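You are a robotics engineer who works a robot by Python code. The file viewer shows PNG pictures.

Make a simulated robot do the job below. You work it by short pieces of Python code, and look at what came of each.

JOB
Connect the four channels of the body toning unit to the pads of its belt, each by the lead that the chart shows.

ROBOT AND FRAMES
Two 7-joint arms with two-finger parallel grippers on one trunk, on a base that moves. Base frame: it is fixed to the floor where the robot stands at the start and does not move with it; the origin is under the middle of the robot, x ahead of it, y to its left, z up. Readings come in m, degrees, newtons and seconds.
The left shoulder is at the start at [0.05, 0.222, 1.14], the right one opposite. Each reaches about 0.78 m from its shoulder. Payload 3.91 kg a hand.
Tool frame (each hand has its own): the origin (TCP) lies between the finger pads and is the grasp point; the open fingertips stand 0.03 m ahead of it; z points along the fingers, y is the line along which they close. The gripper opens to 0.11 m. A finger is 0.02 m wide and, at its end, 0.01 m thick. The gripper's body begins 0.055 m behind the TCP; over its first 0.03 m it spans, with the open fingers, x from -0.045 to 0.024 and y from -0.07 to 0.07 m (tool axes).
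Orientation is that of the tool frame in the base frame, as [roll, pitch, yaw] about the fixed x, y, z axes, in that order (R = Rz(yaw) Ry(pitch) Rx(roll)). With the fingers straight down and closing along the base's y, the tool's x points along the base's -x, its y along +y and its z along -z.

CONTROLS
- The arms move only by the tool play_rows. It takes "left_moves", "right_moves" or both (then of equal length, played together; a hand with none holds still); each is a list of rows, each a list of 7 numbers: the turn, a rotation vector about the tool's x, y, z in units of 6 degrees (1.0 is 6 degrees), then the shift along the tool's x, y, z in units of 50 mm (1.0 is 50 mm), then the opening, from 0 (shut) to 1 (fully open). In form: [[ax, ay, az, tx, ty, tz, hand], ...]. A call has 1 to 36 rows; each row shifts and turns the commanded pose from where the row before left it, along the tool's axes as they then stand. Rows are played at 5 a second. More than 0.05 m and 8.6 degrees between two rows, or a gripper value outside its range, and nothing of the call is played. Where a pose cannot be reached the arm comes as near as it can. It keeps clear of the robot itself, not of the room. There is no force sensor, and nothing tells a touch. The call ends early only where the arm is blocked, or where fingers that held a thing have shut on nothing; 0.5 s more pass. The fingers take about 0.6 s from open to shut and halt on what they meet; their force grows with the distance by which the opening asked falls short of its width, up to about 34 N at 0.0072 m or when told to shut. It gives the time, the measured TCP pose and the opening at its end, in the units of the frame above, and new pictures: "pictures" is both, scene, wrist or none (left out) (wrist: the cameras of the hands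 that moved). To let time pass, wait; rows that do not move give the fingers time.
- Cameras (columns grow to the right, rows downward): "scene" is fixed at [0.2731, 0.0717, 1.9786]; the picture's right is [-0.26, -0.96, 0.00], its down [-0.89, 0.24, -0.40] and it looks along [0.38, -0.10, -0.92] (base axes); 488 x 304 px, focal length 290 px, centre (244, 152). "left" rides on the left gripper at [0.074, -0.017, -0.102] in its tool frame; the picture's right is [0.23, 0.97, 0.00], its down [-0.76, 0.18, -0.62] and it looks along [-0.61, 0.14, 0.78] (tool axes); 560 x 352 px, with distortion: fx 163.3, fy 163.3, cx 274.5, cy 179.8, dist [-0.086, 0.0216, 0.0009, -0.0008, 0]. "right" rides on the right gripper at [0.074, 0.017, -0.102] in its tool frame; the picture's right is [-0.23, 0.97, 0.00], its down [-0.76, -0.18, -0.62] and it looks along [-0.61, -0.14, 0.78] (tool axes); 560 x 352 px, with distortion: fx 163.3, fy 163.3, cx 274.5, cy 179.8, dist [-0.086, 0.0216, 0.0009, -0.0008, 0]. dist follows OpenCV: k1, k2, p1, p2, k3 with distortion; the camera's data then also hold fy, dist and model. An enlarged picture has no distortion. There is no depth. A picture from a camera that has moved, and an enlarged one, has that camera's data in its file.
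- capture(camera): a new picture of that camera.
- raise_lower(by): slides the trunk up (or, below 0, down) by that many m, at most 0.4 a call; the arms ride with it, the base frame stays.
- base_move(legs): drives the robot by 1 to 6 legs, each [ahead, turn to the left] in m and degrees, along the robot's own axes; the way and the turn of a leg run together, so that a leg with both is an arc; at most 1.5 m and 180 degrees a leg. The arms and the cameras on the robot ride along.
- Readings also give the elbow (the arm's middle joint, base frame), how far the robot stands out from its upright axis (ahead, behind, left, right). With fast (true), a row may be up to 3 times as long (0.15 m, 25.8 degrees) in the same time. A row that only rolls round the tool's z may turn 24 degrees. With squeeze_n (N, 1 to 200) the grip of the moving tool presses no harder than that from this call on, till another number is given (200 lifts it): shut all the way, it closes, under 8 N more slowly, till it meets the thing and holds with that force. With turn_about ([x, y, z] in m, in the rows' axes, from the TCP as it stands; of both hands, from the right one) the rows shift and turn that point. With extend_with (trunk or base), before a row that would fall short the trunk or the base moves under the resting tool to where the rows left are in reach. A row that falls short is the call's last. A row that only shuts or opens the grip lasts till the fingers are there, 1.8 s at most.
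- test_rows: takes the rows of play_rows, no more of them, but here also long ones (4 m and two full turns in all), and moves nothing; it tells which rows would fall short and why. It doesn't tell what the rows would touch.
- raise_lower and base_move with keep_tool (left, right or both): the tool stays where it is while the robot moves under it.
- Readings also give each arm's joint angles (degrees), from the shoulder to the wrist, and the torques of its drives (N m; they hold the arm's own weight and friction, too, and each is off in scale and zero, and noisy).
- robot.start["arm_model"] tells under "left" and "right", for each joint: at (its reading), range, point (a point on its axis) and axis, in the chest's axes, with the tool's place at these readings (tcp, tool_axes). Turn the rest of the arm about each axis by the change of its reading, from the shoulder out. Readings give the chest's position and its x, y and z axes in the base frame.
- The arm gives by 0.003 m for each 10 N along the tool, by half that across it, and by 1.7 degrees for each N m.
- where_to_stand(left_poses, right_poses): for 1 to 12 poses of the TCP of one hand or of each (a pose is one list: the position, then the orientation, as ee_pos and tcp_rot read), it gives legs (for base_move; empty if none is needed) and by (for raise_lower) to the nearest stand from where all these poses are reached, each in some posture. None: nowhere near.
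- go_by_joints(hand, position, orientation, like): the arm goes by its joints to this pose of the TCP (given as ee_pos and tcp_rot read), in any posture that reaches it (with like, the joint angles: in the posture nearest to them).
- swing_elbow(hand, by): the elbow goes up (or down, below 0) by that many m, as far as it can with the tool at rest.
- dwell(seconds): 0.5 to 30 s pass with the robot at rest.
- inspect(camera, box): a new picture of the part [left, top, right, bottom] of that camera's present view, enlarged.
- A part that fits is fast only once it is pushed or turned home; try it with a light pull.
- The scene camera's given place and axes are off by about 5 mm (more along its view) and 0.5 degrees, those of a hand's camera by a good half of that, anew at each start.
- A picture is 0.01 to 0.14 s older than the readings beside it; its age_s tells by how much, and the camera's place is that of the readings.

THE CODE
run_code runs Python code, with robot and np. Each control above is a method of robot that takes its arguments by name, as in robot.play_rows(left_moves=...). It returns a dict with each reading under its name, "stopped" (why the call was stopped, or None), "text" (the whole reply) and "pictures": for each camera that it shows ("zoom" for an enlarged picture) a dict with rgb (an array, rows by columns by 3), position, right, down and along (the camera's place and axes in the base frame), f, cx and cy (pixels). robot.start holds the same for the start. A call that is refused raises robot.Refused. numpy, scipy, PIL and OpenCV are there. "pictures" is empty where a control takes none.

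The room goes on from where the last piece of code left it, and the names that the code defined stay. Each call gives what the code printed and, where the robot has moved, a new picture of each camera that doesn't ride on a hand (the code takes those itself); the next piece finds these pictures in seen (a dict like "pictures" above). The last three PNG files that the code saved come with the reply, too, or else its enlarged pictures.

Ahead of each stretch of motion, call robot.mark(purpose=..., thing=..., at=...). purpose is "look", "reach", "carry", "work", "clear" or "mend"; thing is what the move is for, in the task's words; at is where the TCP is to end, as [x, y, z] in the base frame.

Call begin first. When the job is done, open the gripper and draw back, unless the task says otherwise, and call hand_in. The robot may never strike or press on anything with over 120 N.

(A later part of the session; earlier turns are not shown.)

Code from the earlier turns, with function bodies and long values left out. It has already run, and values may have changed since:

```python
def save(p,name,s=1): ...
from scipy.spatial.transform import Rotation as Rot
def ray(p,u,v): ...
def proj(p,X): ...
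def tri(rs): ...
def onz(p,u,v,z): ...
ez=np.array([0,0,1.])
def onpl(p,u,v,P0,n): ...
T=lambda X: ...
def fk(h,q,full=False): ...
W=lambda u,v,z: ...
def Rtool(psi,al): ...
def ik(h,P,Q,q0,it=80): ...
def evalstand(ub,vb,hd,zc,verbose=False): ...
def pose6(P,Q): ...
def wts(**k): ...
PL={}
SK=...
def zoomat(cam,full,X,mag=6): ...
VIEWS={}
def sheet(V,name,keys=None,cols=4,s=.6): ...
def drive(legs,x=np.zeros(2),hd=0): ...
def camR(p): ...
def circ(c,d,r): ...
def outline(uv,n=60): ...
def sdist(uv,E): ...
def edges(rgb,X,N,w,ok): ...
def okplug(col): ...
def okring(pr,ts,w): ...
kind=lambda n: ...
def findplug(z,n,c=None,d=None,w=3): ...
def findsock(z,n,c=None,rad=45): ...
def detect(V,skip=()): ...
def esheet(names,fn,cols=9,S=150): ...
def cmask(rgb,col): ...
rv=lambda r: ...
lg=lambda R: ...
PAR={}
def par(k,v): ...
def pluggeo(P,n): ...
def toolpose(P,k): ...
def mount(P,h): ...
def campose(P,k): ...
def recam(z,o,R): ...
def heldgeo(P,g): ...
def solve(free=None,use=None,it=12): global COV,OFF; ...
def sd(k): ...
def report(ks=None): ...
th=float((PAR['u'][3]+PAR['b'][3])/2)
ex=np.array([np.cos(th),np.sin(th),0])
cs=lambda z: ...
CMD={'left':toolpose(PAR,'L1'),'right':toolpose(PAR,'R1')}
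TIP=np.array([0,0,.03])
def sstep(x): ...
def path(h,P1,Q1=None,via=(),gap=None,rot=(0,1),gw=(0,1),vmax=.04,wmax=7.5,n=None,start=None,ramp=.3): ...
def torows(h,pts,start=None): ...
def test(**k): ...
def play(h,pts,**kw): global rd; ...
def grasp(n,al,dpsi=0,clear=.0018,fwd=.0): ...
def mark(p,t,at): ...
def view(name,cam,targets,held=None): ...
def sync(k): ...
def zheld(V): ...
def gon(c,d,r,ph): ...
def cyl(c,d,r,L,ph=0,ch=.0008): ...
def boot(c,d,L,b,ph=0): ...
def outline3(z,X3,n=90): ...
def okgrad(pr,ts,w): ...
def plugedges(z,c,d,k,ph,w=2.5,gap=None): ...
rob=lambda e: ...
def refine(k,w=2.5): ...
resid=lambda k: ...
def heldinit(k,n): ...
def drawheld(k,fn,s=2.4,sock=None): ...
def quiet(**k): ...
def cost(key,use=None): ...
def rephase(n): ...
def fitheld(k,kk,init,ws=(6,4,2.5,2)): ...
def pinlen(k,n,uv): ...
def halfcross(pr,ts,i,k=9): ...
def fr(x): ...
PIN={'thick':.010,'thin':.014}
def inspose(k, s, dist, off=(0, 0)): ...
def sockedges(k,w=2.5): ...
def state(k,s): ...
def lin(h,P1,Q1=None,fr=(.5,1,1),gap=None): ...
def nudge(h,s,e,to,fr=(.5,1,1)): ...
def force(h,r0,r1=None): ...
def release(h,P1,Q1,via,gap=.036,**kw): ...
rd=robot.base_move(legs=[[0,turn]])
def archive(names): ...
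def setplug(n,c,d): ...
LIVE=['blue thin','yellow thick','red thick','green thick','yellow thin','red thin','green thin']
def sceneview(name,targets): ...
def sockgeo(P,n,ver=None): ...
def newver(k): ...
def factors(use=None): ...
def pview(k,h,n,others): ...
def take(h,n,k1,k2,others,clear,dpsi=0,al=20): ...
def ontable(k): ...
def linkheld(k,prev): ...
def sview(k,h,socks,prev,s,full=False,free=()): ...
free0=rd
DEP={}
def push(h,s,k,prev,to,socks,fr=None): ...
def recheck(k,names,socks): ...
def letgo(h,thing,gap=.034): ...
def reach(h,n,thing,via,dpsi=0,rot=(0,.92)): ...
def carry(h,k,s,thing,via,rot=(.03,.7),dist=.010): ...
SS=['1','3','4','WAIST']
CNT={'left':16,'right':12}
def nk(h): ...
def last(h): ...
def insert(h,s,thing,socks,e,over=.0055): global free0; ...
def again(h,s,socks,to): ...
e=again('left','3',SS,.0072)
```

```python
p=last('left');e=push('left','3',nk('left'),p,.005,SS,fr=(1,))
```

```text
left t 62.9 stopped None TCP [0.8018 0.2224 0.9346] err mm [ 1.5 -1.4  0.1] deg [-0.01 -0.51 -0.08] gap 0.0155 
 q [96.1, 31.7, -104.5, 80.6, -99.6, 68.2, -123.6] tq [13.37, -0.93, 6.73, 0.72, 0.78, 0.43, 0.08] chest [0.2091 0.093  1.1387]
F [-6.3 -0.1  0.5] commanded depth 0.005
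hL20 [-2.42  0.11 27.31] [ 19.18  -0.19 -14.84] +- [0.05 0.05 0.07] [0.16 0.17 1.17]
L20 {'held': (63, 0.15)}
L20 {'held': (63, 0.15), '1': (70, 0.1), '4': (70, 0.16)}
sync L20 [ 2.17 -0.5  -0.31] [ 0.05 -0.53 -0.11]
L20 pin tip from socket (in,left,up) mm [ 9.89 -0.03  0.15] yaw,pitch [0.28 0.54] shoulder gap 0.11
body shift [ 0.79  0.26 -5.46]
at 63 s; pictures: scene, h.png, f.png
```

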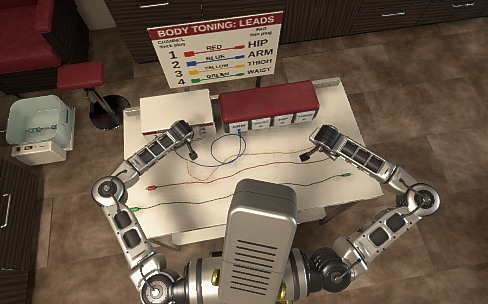

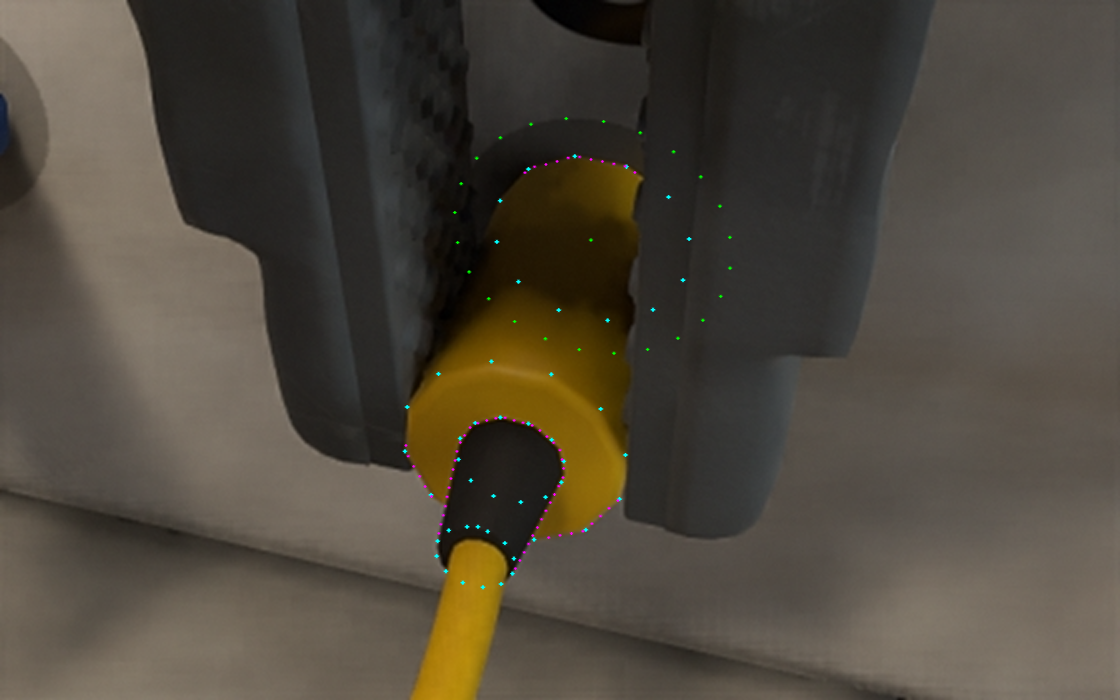

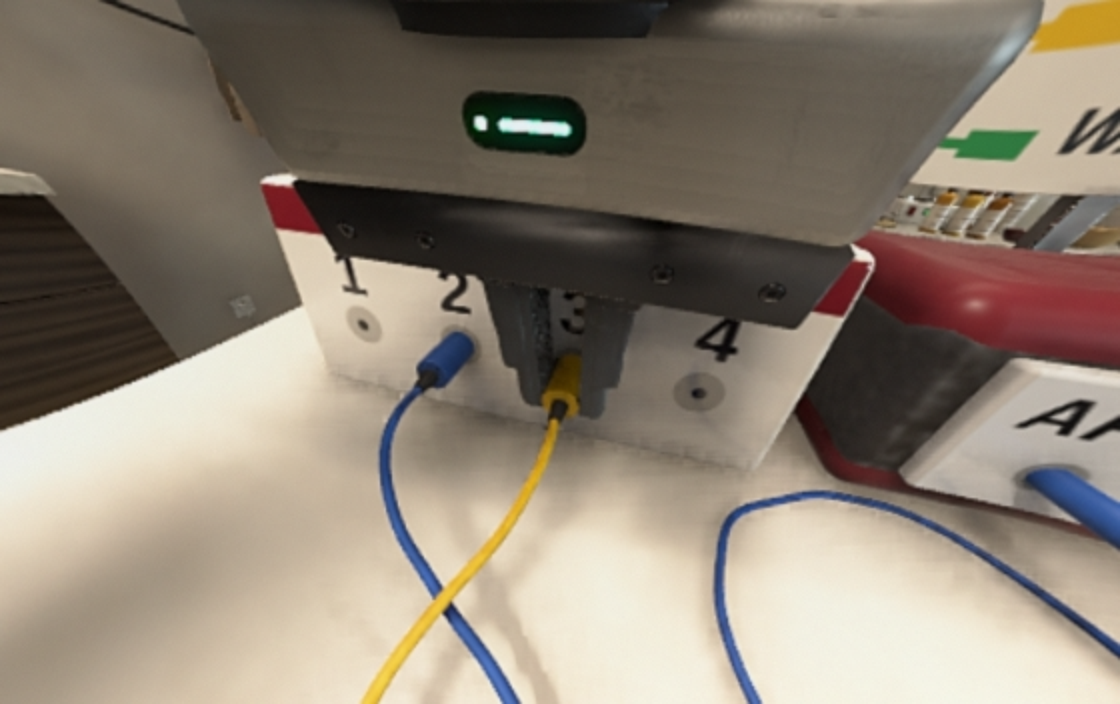

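```python
letgo('left',"yellow lead's thick plug",gap=.039)
archive(['yellow thin','red thin','green thin'])
k=nk('right');V=view(k,'right',['yellow thin','red thin','green thin','THIGH']);quiet(free=['v'+k]+[m for m in V['E'] if m in PL]);sync(k);resid(k)
for n in LIVE: print(n,T(PL[n]['c']),np.degrees(PAR[n][2]-th).round(1))
if reach('right','yellow thin',"yellow lead's thin plug",[]):
    pview(nk('right'),'right','yellow thin',['red thin','green thin'])
```

```text
left t 64.6 stopped None TCP [0.7837 0.2242 0.9817] err mm [-1.9  1.1  0.5] deg [-0.22  0.62 -0.16] gap 0.0392 
 q [102.1, 34.0, -104.0, 85.9, -95.7, 73.0, -122.4] tq [14.52, -0.39, 7.01, -1.68, -0.18, -0.22, 0.1] chest [0.2079 0.0944 1.1398]
sync R13 [-0.62 -0.34 -0.18] [ 0.02 -0.01  0.11]
R13 {'yellow thin': (51, 0.37), 'green thin': (50, 0.28), 'THIGH': (60, 0.12)}
red thick [0.6437 0.397  0.8678] 90.8
green thick [0.5704 0.4655 0.8678] 89.5
yellow thin [ 0.7156 -0.3889  0.8653] -88.9
red thin [ 0.6558 -0.4313  0.8653] -89.2
green thin [ 0.5615 -0.3744  0.8653] -90.7
9 every row is in reach
right t 66.9 stopped None TCP [ 0.7142 -0.3794  0.918 ] err mm [-1.1 -0.8  0.6] deg [-0.11  0.2  -0.02] gap 0.0365 
 q [96.8, 49.4, -110.8, 68.4, -99.5, 81.8, -74.4] tq [13.8, -0.14, 5.39, -0.31, -0.49, 0.06, 0.08] chest [0.2078 0.0944 1.1398]
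R14 {'yellow thin': (115, 0.26), 'green thin': (120, 0.1)}
sync R14 [ 0.09 -0.13  0.55] [-0.06  0.18  0.03]
plug in tool [ 8.4 -0.1 52.9] [-0.9408  0.0013  0.339 ] clear 27.1
at 67 s; pictures: scene, f.png, e.png
```

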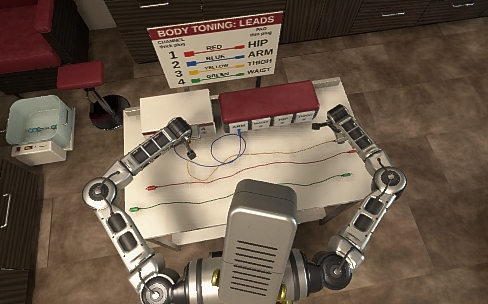

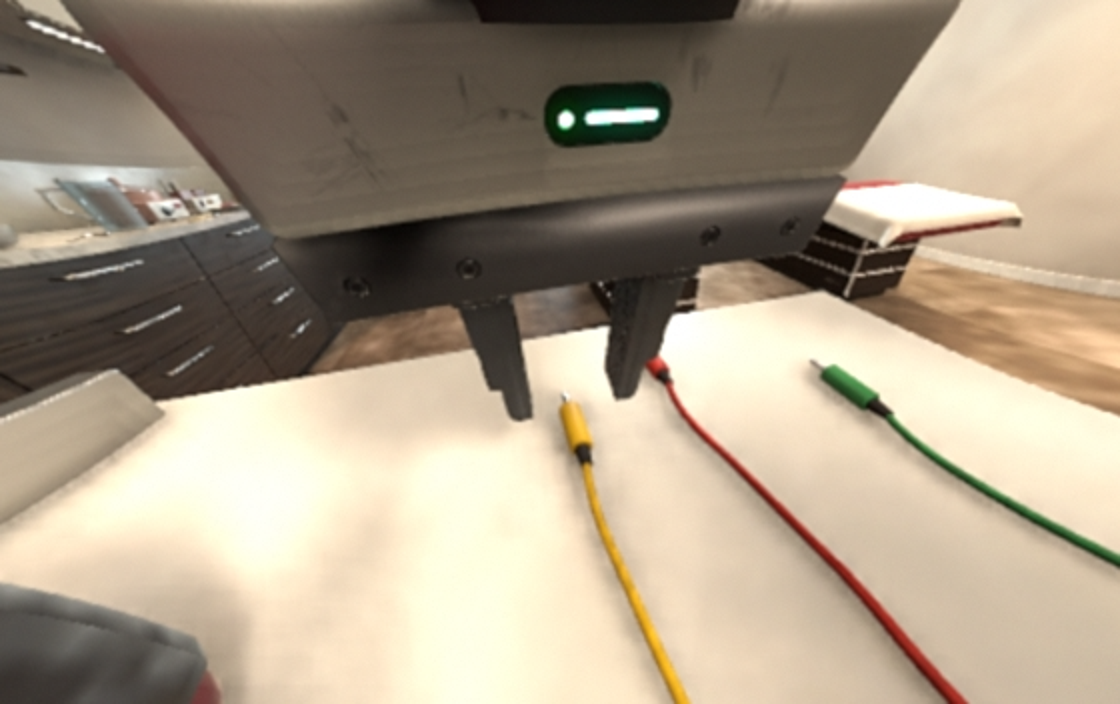

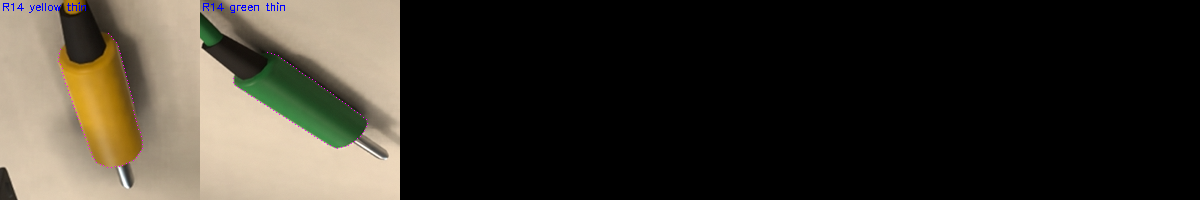

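```python
def take2(h,n,others,clear):
    k1=nk(h);k2=nk(h)
    if take(h,n,k1,k2,others,clear):
        ontable(k2);fitheld(k2,kind(n),heldinit(k2,n));drawheld(k2,'h.png',2);LIVE.remove(n);archive([n])
        import os;os.remove('e.png');os.remove('f.png')
take2('right','yellow thin',['red thin','green thin'],.0012)
```

```text
right t 68.1 stopped None TCP [ 0.7149 -0.3783  0.8902] err mm [-0.5  0.2 -1.9] deg [-0.09 -0.4   0.04] gap 0.026 
 q [93.8, 48.6, -111.3, 67.8, -100.7, 79.0, -73.0] tq [13.35, 0.02, 5.04, -0.45, -0.35, 0.06, 0.1] chest [0.2078 0.0944 1.1398]
R15 {'yellow thin': (111, 0.2), 'green thin': (118, 0.11)}
sync R15 [-0.21  1.18 -0.42] [-0.03 -0.4   0.03]
plug in tool [-1.5  0.2 28.7] [-0.9373  0.0001  0.3486] clear 0.8
right t 68.7 stopped None TCP [ 0.7159 -0.3786  0.8919] err mm [ 0.6 -1.3 -0.1] deg [-0.05  0.    0.01] gap 0.0102 
 q [93.8, 48.4, -111.3, 67.4, -100.6, 79.1, -73.2] tq [12.85, -0.67, 5.37, -0.95, -0.39, 0.03, 0.04] chest [0.2079 0.0944 1.1398]
sync R16 [ 0.66 -0.38 -0.08] [0.   0.04 0.02]
expected [-1.1   0.   28.79] 20.4
hR16 [-1.53  0.33 28.97] [19.83  0.24 -9.35] +- [0.26 0.09 0.42] [0.25 0.21 1.67]
R16 {'red thin': (109, 0.21), 'green thin': (118, 0.11), 'held': (56, 0.19)}
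hR16 [-1.43  0.35 28.82] [19.91  0.24 -9.23] +- [0.13 0.07 0.21] [0.19 0.21 1.65]
R16 {'red thin': (109, 0.21), 'green thin': (118, 0.11), 'held': (56, 0.2)}
at 69 s; pictures: scene, h.png
```

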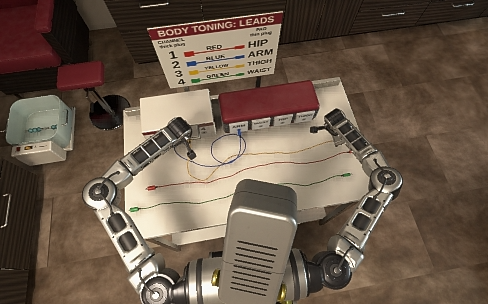

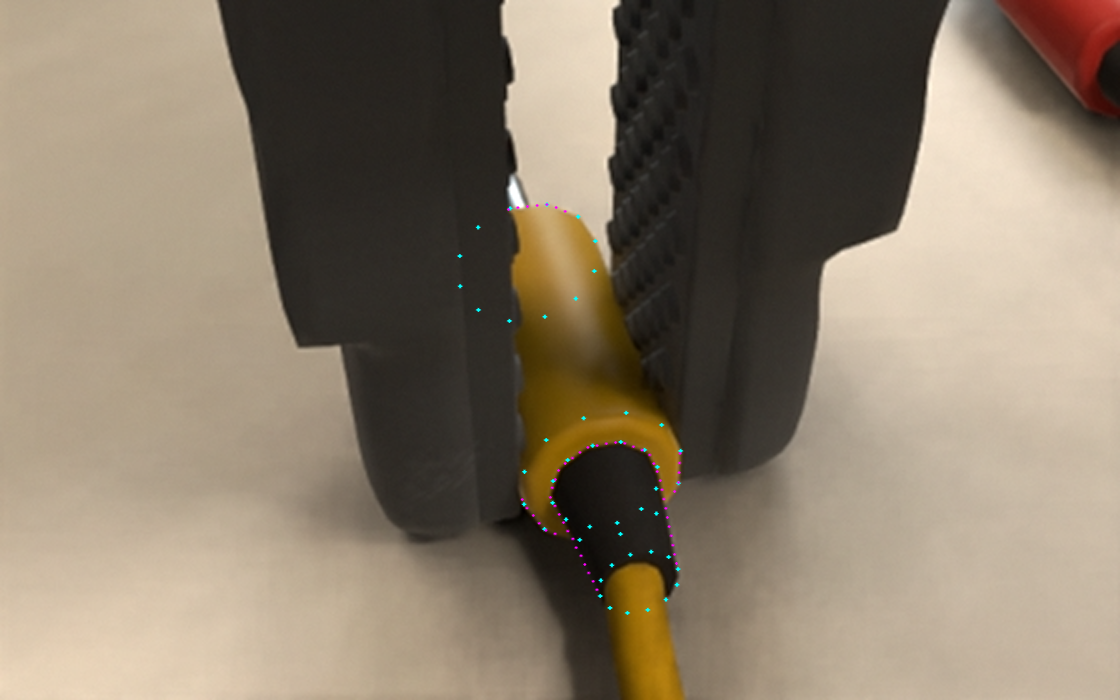

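```python
SS=['WAIST','HIP','THIGH']
p=last('right')
if carry('right',p,'THIGH',"yellow lead's thin plug to the THIGH pad",[W(.71,-.28,.955)],rot=(.03,.8)):
    e=sview(nk('right'),'right',SS,p,'THIGH',True)
```

```text
19 every row is in reach
[(0.716, -0.388, 0.868), (0.718, -0.378, 0.898), (0.72, -0.353, 0.916), (0.722, -0.323, 0.922), (0.727, -0.289, 0.921), (0.762, -0.258, 0.91), (0.777, -0.257, 0.908)]
right t 72.8 stopped None TCP [ 0.766  -0.2579  0.9363] err mm [-0.4 -1.1  0.2] deg [-0.04  0.01 -0.12] gap 0.0101 
 q [98.3, 49.1, -107.5, 79.2, -91.6, 62.2, -152.4] tq [13.06, -0.98, 6.41, -0.49, -0.24, -0.34, 0.03] chest [0.2085 0.0931 1.1387]
hR17 [-1.38  0.33 28.84] [ 19.91   0.06 -10.17] +- [0.05 0.07 0.07] [0.18 0.21 1.66]
R17 {'held': (56, 0.19)}
cost 2262.1 iters 3
R17 {'held': (56, 0.18), 'WAIST': (70, 0.2), 'HIP': (70, 0.17)}
sync R17 [ 0.28 -1.16  1.15] [-0.09  0.02 -0.08]
R17 pin tip from socket (in,left,up) mm [-9.86 -1.03  1.21] yaw,pitch [-0.1  -0.13] shoulder gap 23.86
at 73 s; pictures: scene, h.png, f.png
```

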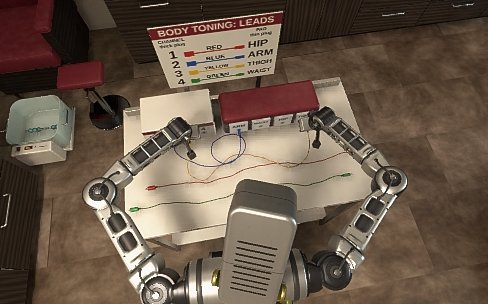

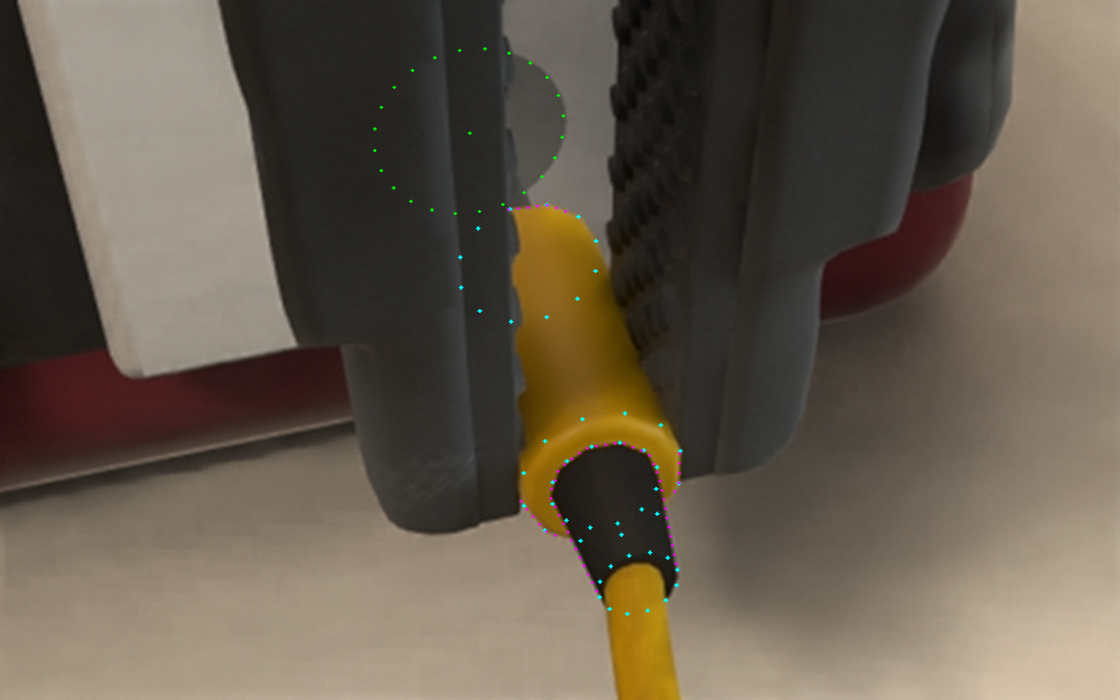

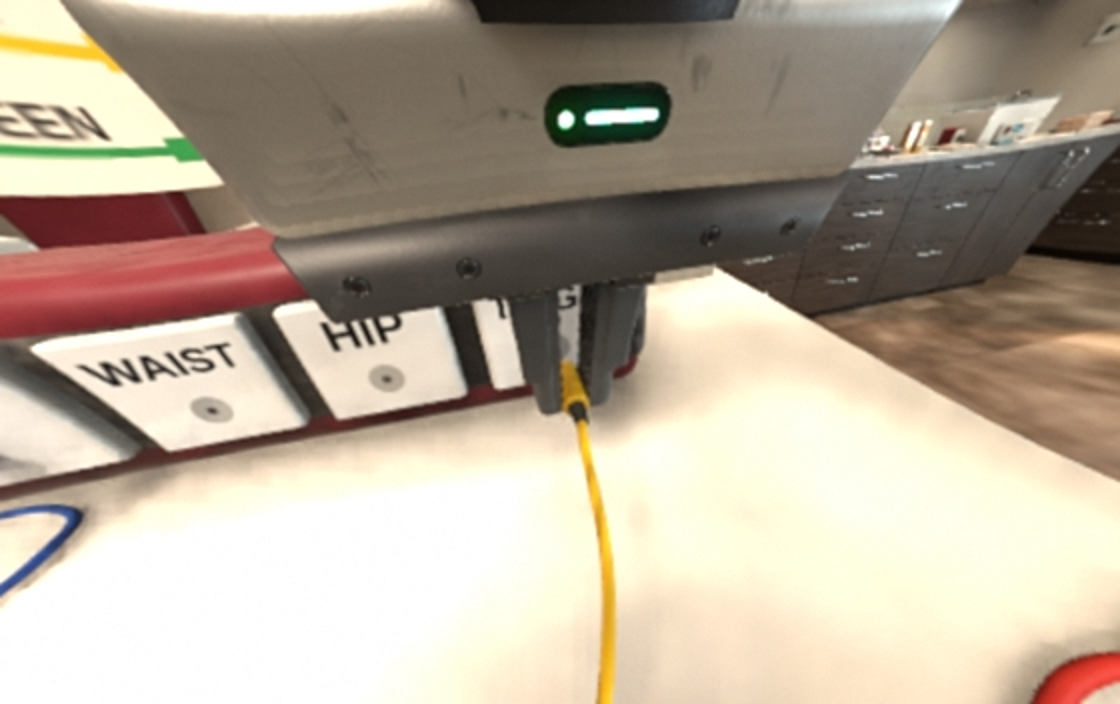

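```python
def sockedges(k,w=2.5):
    V=VIEWS[k];cp=campose(PAR,k)
    for n in V['z']:
        if n not in SK: continue
        z=recam(V['z'][n],*cp);X,N=outline(proj(z,circ(*sockgeo(PAR,n))),70);m=np.ones(len(X),bool);zt_=recam(z,*mount(PAR,V['cam']))
        for s_ in (-1,1):
            for x_,y0,y_,z0,z1 in ((.0100,-.0004,.0105,-.05,.031),(.011,.003,.02,-.05,.015)):
                box=np.array([[a*x_,s_*(V['gap']/2+b),c] for a in (-1,1) for b in (y0,y_) for c in (z0,z1)]);m&=sdist(proj(zt_,box),X)>3
        if 'held' in V:
            g,kk=V['held'];m&=sdist(proj(zt_,cyl(*heldgeo(PAR,g),*PAR[kk])),X)>4
        E=edges(z['rgb'],X[m],N[m],w,okring)
        if len(E)>=6: V['E'][n]=E
        else: V['E'].pop(n,None)
sockedges('R17',2);quiet(free=['vR17'],use=['R17']);resid('R17');sync('R17');e=state('R17','THIGH')
e=insert('right','THIGH',"yellow lead's thin plug into the THIGH pad",SS,e,over=.005)
```

```text
R17 {'held': (56, 0.18), 'WAIST': (70, 0.19), 'HIP': (70, 0.21), 'THIGH': (15, 0.24)}
sync R17 [ 0.28  0.07 -0.18] [-0.05  0.   -0.03]
R17 pin tip from socket (in,left,up) mm [-9.58 -0.91  1.02] yaw,pitch [-0.05 -0.13] shoulder gap 23.58
right t 73.7 stopped None TCP [ 0.7739 -0.2565  0.9367] err mm [-0.6  0.7  0.4] deg [ 0.06 -0.02 -0.1 ] gap 0.0101 
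 q [97.7, 47.7, -107.1, 76.8, -91.0, 62.1, -153.4] tq [13.16, -0.73, 6.37, -0.55, -0.24, -0.24, 0.03] chest [0.2084 0.0932 1.1387]
hR18 [-1.22  0.33 28.69] [20.11 -0.05 -9.52] +- [0.05 0.06 0.07] [0.18 0.21 1.63]
R18 {'held': (56, 0.16)}
R18 {'held': (56, 0.16), 'WAIST': (70, 0.22), 'HIP': (70, 0.21), 'THIGH': (18, 0.17)}
sync R18 [0.07 0.18 0.14] [-0.06 -0.03 -0.09]
R18 pin tip from socket (in,left,up) mm [-1.93  0.02  0.3 ] yaw,pitch [-0.03 -0.21] shoulder gap 15.93
right t 75.5 stopped None TCP [ 0.7902 -0.2591  0.9369] err mm [-5.3 -2.   0.5] deg [-0.11  0.71 -0.11] gap 0.0102 
 q [96.4, 44.0, -106.0, 69.9, -88.8, 62.8, -157.2] tq [15.41, -0.8, 6.77, -2.24, -1.26, -1.81, 0.14] chest [0.2081 0.0946 1.1382]
F [ 9.8 -2.1 -1.6] commanded depth 0.019
hR19 [-1.18  0.38 28.73] [20.31  0.15 -8.26] +- [0.05 0.07 0.07] [0.2  0.24 1.79]
R19 {'held': (56, 0.19)}
R19 {'held': (56, 0.19), 'WAIST': (70, 0.19), 'HIP': (70, 0.15), 'THIGH': (7, 0.1)}
sync R19 [-5.19 -0.65  0.01] [-0.09  0.68 -0.11]
R19 pin tip from socket (in,left,up) mm [13.97 -0.1  -0.29] yaw,pitch [ 0.21 -1.08] shoulder gap 0.03
body shift [-0.74 -0.31  1.92]
at 75 s; pictures: scene, h.png, f.png
```

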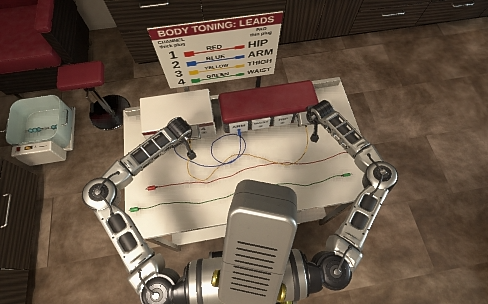

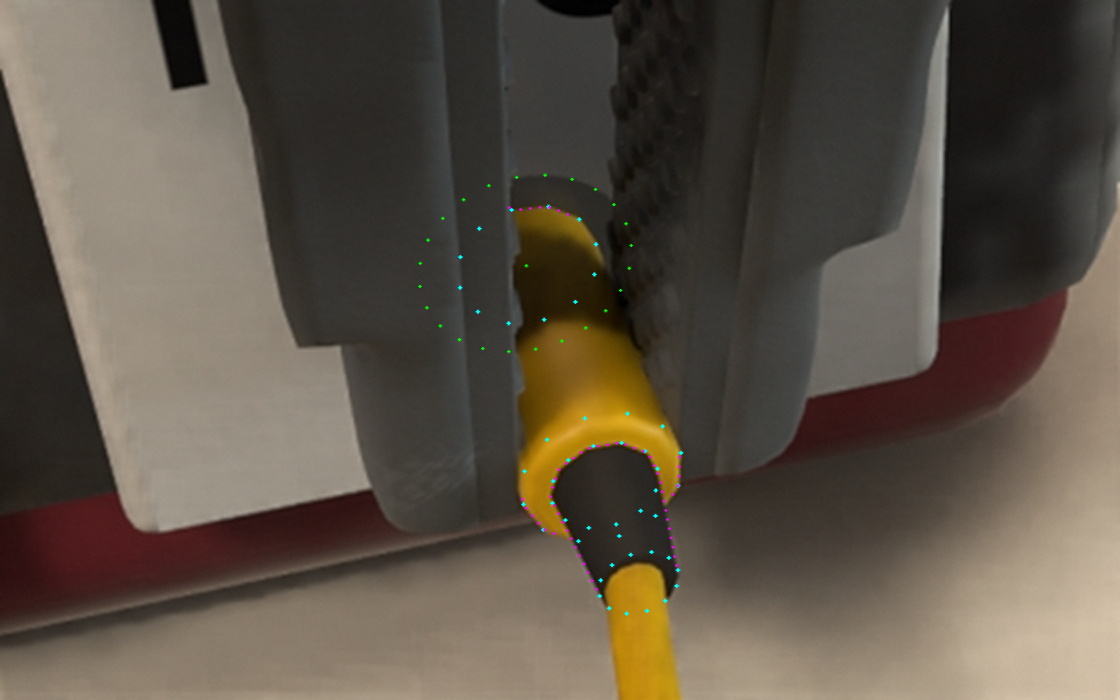

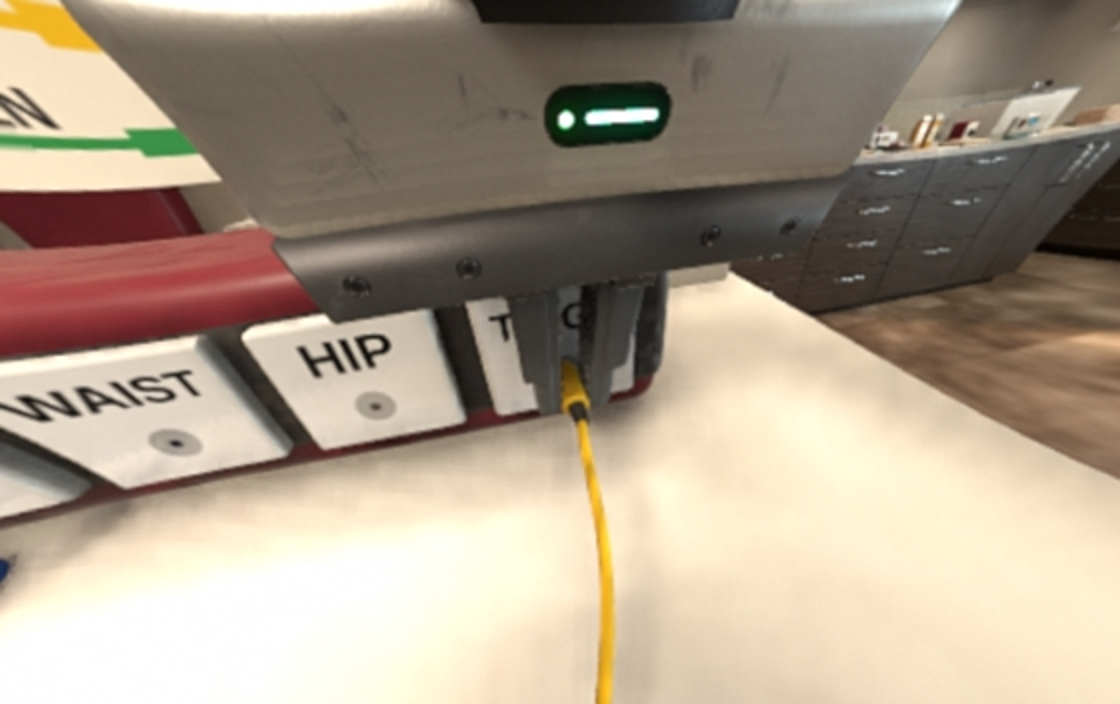

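```python
e=again('right','THIGH',SS,.0108)
```

```text
right t 76.4 stopped None TCP [ 0.7905 -0.2578  0.9359] err mm [ 8.4 -0.1 -0.5] deg [ 0.01 -1.18  0.1 ] gap 0.0102 
 q [96.6, 45.2, -106.3, 72.3, -90.4, 61.6, -155.4] tq [13.03, 0.86, 4.75, 1.12, 0.39, 1.12, 0.09] chest [0.2096 0.093  1.1387]
F [-8.   0.4  0.9] commanded depth 0.0108
hR20 [-1.23  0.42 28.71] [20.08  0.34 -9.53] +- [0.05 0.07 0.07] [0.2  0.24 1.81]
R20 {'held': (56, 0.21)}
R20 {'held': (56, 0.21), 'WAIST': (70, 0.2), 'HIP': (70, 0.19), 'THIGH': (6, 0.17)}
sync R20 [ 8.65  0.58 -0.75] [ 0.13 -1.19  0.08]
R20 pin tip from socket (in,left,up) mm [14.08 -0.06 -0.1 ] yaw,pitch [0.24 0.33] shoulder gap -0.08
body shift [0.13 0.13 2.75]
at 76 s; pictures: scene, h.png, f.png
```

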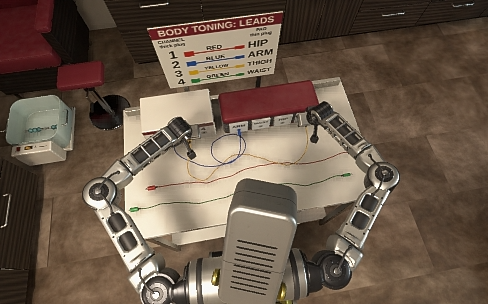

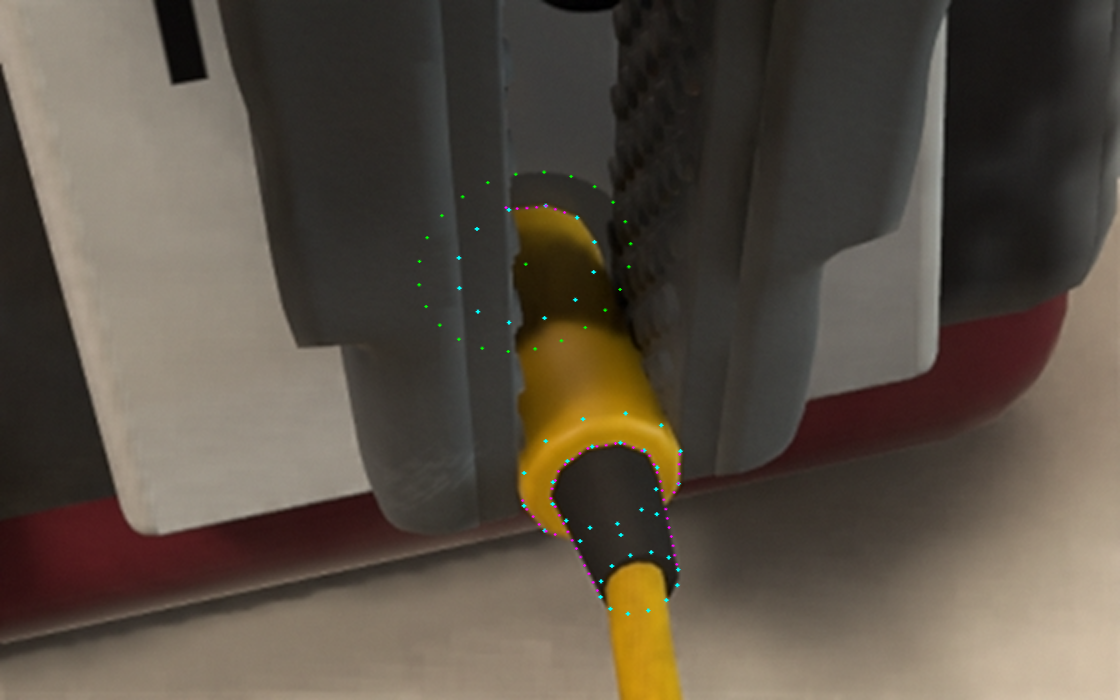

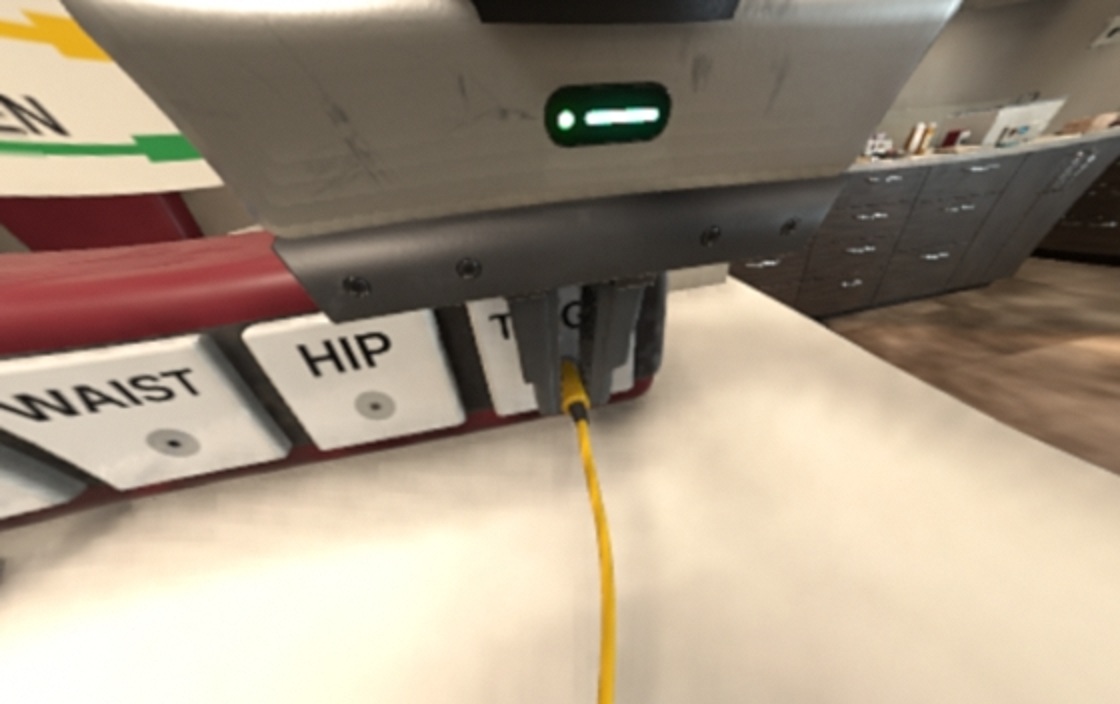

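```python
letgo('right',"yellow lead's thin plug",gap=.034)
z=robot.inspect(camera='scene',box=[225,100,385,200])['pictures']['zoom'];save(z,'z.png',2)
z=robot.inspect(camera='scene',box=[115,115,275,215])['pictures']['zoom'];save(z,'z2.png',2)
save(robot.capture(camera='right')['pictures']['right']['rgb'][::-1,::-1].copy(),'f.png',2)
```

```text
right t 78.1 stopped None TCP [ 0.768  -0.2588  0.9819] err mm [-5.3 -1.6 -0.6] deg [-0.05  0.31  0.21] gap 0.0344 
 q [101.9, 49.1, -104.8, 78.5, -89.8, 67.7, -153.8] tq [13.66, -1.38, 6.58, -0.76, -0.2, -0.19, 0.02] chest [0.2079 0.0942 1.1395]
at 78 s; pictures: scene, z.png, z2.png, f.png
```

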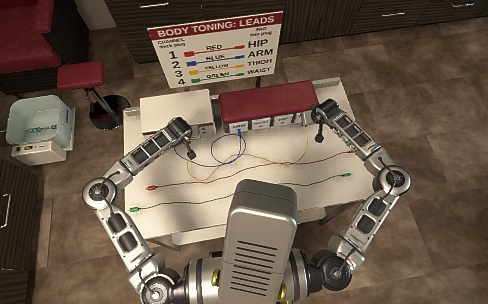

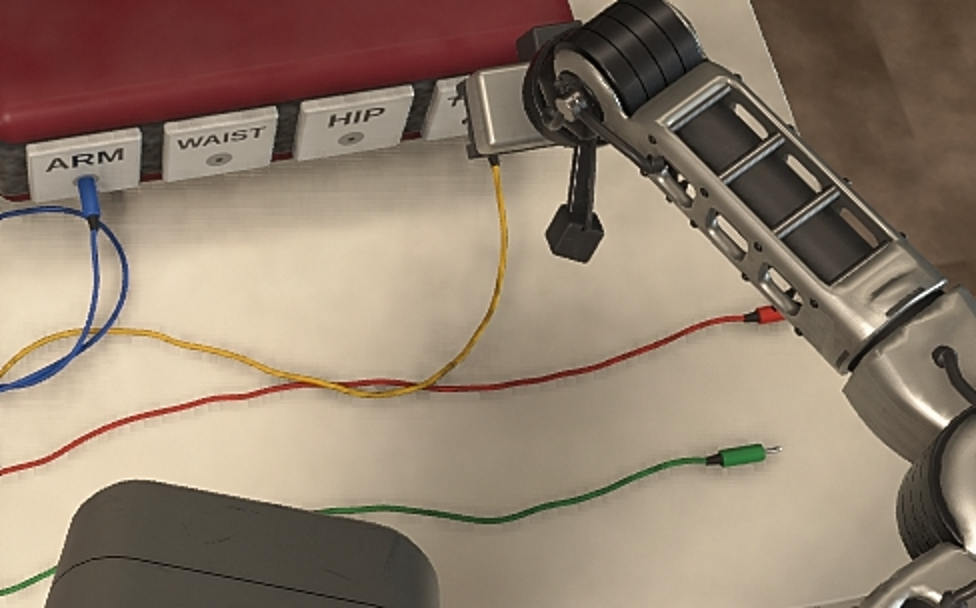

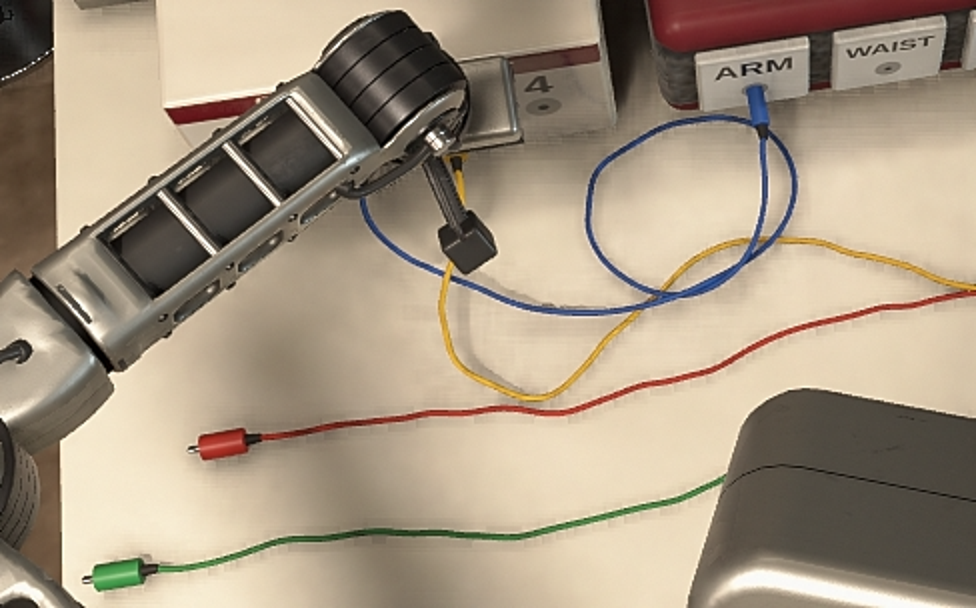

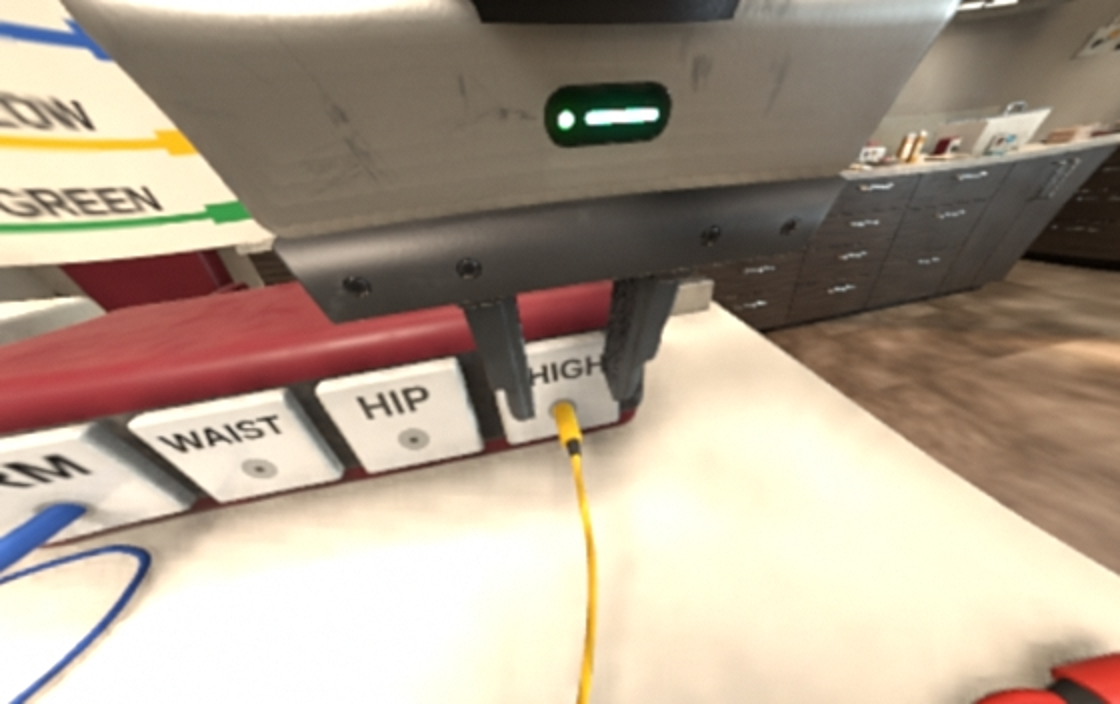

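```python
def syncrd(h): CMD[h]=(np.array(rd[h+'_ee_pos']),Rot.from_euler('xyz',rd[h+'_tcp_rot'],degrees=True).as_matrix())
syncrd('right');newver('u');newver('b')
recheck('S3',['red thin','green thin','red thick','green thick'],['4','WAIST','HIP'])
if reach('right','red thin',"red lead's thin plug",[CMD['right'][0]+W(-.04,-.01,.02)]):
    pview(nk('right'),'right','red thin',['green thin'])
    p,Q=CMD['right'];c=Q.T@(PL['red thin']['c']-p)
    if 'red thin' in VIEWS[last('right')]['E'] and abs(c[1])<.007: take2('right','red thin',['green thin'],.0012)
```

```text
red thin False [ 0.6558 -0.4314  0.8653] -89.2 moved [0. 0. 0.]
green thin True [ 0.5615 -0.3747  0.8653] -90.6 moved [-0.1 -0.1  0. ]
red thick True [0.6436 0.3969 0.8678] 90.8 moved [-0.  -0.1  0. ]
green thick True [0.5702 0.4656 0.8678] 89.4 moved [-0.1  0.1  0. ]
{'du11': array([ 0.57,  0.45, -4.54]), 'db12': array([ 0.04, -0.03, -0.44])}
17 every row is in reach
right t 81.9 stopped None TCP [ 0.6554 -0.4208  0.9157] err mm [-0.2  0.4 -1.6] deg [0.27 0.1  0.2 ] gap 0.0344 
 q [101.4, 62.2, -115.0, 80.8, -101.9, 81.2, -74.3] tq [11.02, -1.3, 5.71, -0.42, -0.5, 0.02, 0.04] chest [0.2078 0.0942 1.1398]
R21 {'red thin': (116, 0.29), 'green thin': (109, 0.14)}
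sync R21 [ 0.61  0.74 -0.44] [0.24 0.05 0.15]
plug in tool [ 7.4 -0.7 52.2] [-0.94    0.0059  0.3412] clear 26.1
right t 83.0 stopped None TCP [ 0.6572 -0.4193  0.8925] err mm [1.9 1.7 0.5] deg [ 0.18  0.1  -0.06] gap 0.0262 
 q [98.4, 61.7, -115.4, 80.2, -102.7, 78.0, -73.6] tq [10.83, -1.08, 5.73, -0.2, -0.44, -0.01, 0.12] chest [0.2079 0.0942 1.1398]
R22 {'red thin': (112, 0.32), 'green thin': (116, 0.09)}
sync R22 [0.63 0.83 1.01] [ 0.15  0.05 -0.17]
plug in tool [-1.  -0.6 29.9] [-0.94   -0.0028  0.3411] clear 2.2
right t 83.6 stopped None TCP [ 0.6572 -0.4191  0.8923] err mm [1.7 1.1 0.1] deg [-0.1   0.05  0.01] gap 0.0104 
 q [98.4, 61.7, -115.4, 80.2, -102.7, 78.0, -73.6] tq [11.2, -1.1, 5.75, -0.53, -0.45, 0.08, 0.05] chest [0.2079 0.0942 1.1398]
sync R23 [0.46 0.31 0.64] [-0.05  0.03 -0.02]
expected [-1.31  0.   29.85] 19.9
hR23 [-1.58  0.41 29.66] [ 18.88   0.75 -11.82] +- [0.28 0.1  0.45] [0.29 0.26 1.82]
R23 {'green thin': (115, 0.08), 'held': (52, 0.19)}
hR23 [-1.59  0.41 29.67] [ 18.88   0.75 -11.78] +- [0.13 0.08 0.21] [0.21 0.25 1.76]
R23 {'green thin': (115, 0.08), 'held': (52, 0.19)}
at 84 s; pictures: scene, h.png
```

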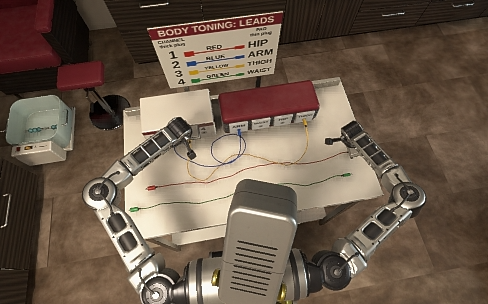

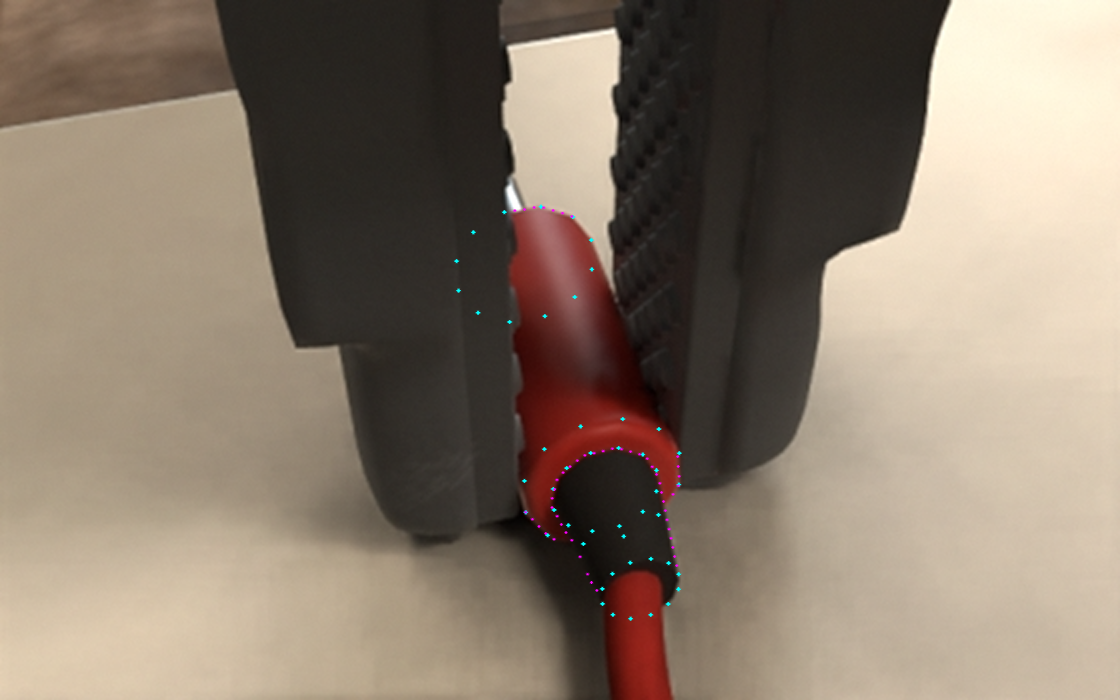

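```python
SS=['WAIST','HIP','4']
p=last('right')
if carry('right',p,'HIP',"red lead's thin plug to the HIP pad",[W(.67,-.33,.995),W(.69,-.17,.995)],rot=(.03,.7)):
    e=sview(nk('right'),'right',SS+['THIGH'],p,'HIP',True)
    esheet([last('right')],'e.png',cols=5,S=220)
```

```text
22 every row is in reach
[(0.656, -0.43, 0.869), (0.661, -0.411, 0.912), (0.671, -0.367, 0.937), (0.68, -0.321, 0.948), (0.691, -0.27, 0.95), (0.711, -0.204, 0.94), (0.761, -0.165, 0.911), (0.776, -0.165, 0.909)]
right t 88.2 stopped None TCP [ 0.7649 -0.1645  0.9365] err mm [-1.4  0.4 -0.5] deg [ 0.17 -0.02 -0.08] gap 0.0104 
 q [99.7, 39.5, -109.4, 83.9, -94.2, 63.6, -136.6] tq [13.83, -0.74, 6.48, -0.89, -0.37, -0.26, 0.02] chest [0.2073 0.0929 1.1393]
hR24 [-1.57  0.4  29.67] [ 18.77   0.26 -12.8 ] +- [0.05 0.07 0.07] [0.2  0.25 1.58]
R24 {'held': (57, 0.25)}
cost 2622.5 iters 5
R24 {'held': (57, 0.23), 'WAIST': (70, 0.18), 'HIP': (15, 0.26), 'THIGH': (49, 0.15)}
sync R24 [-0.62 -0.01 -1.04] [ 0.13 -0.09 -0.01]
R24 pin tip from socket (in,left,up) mm [-10.72  -0.34  -0.95] yaw,pitch [-0.57  0.16] shoulder gap 24.72
at 88 s; pictures: scene, h.png, f.png, e.png
```

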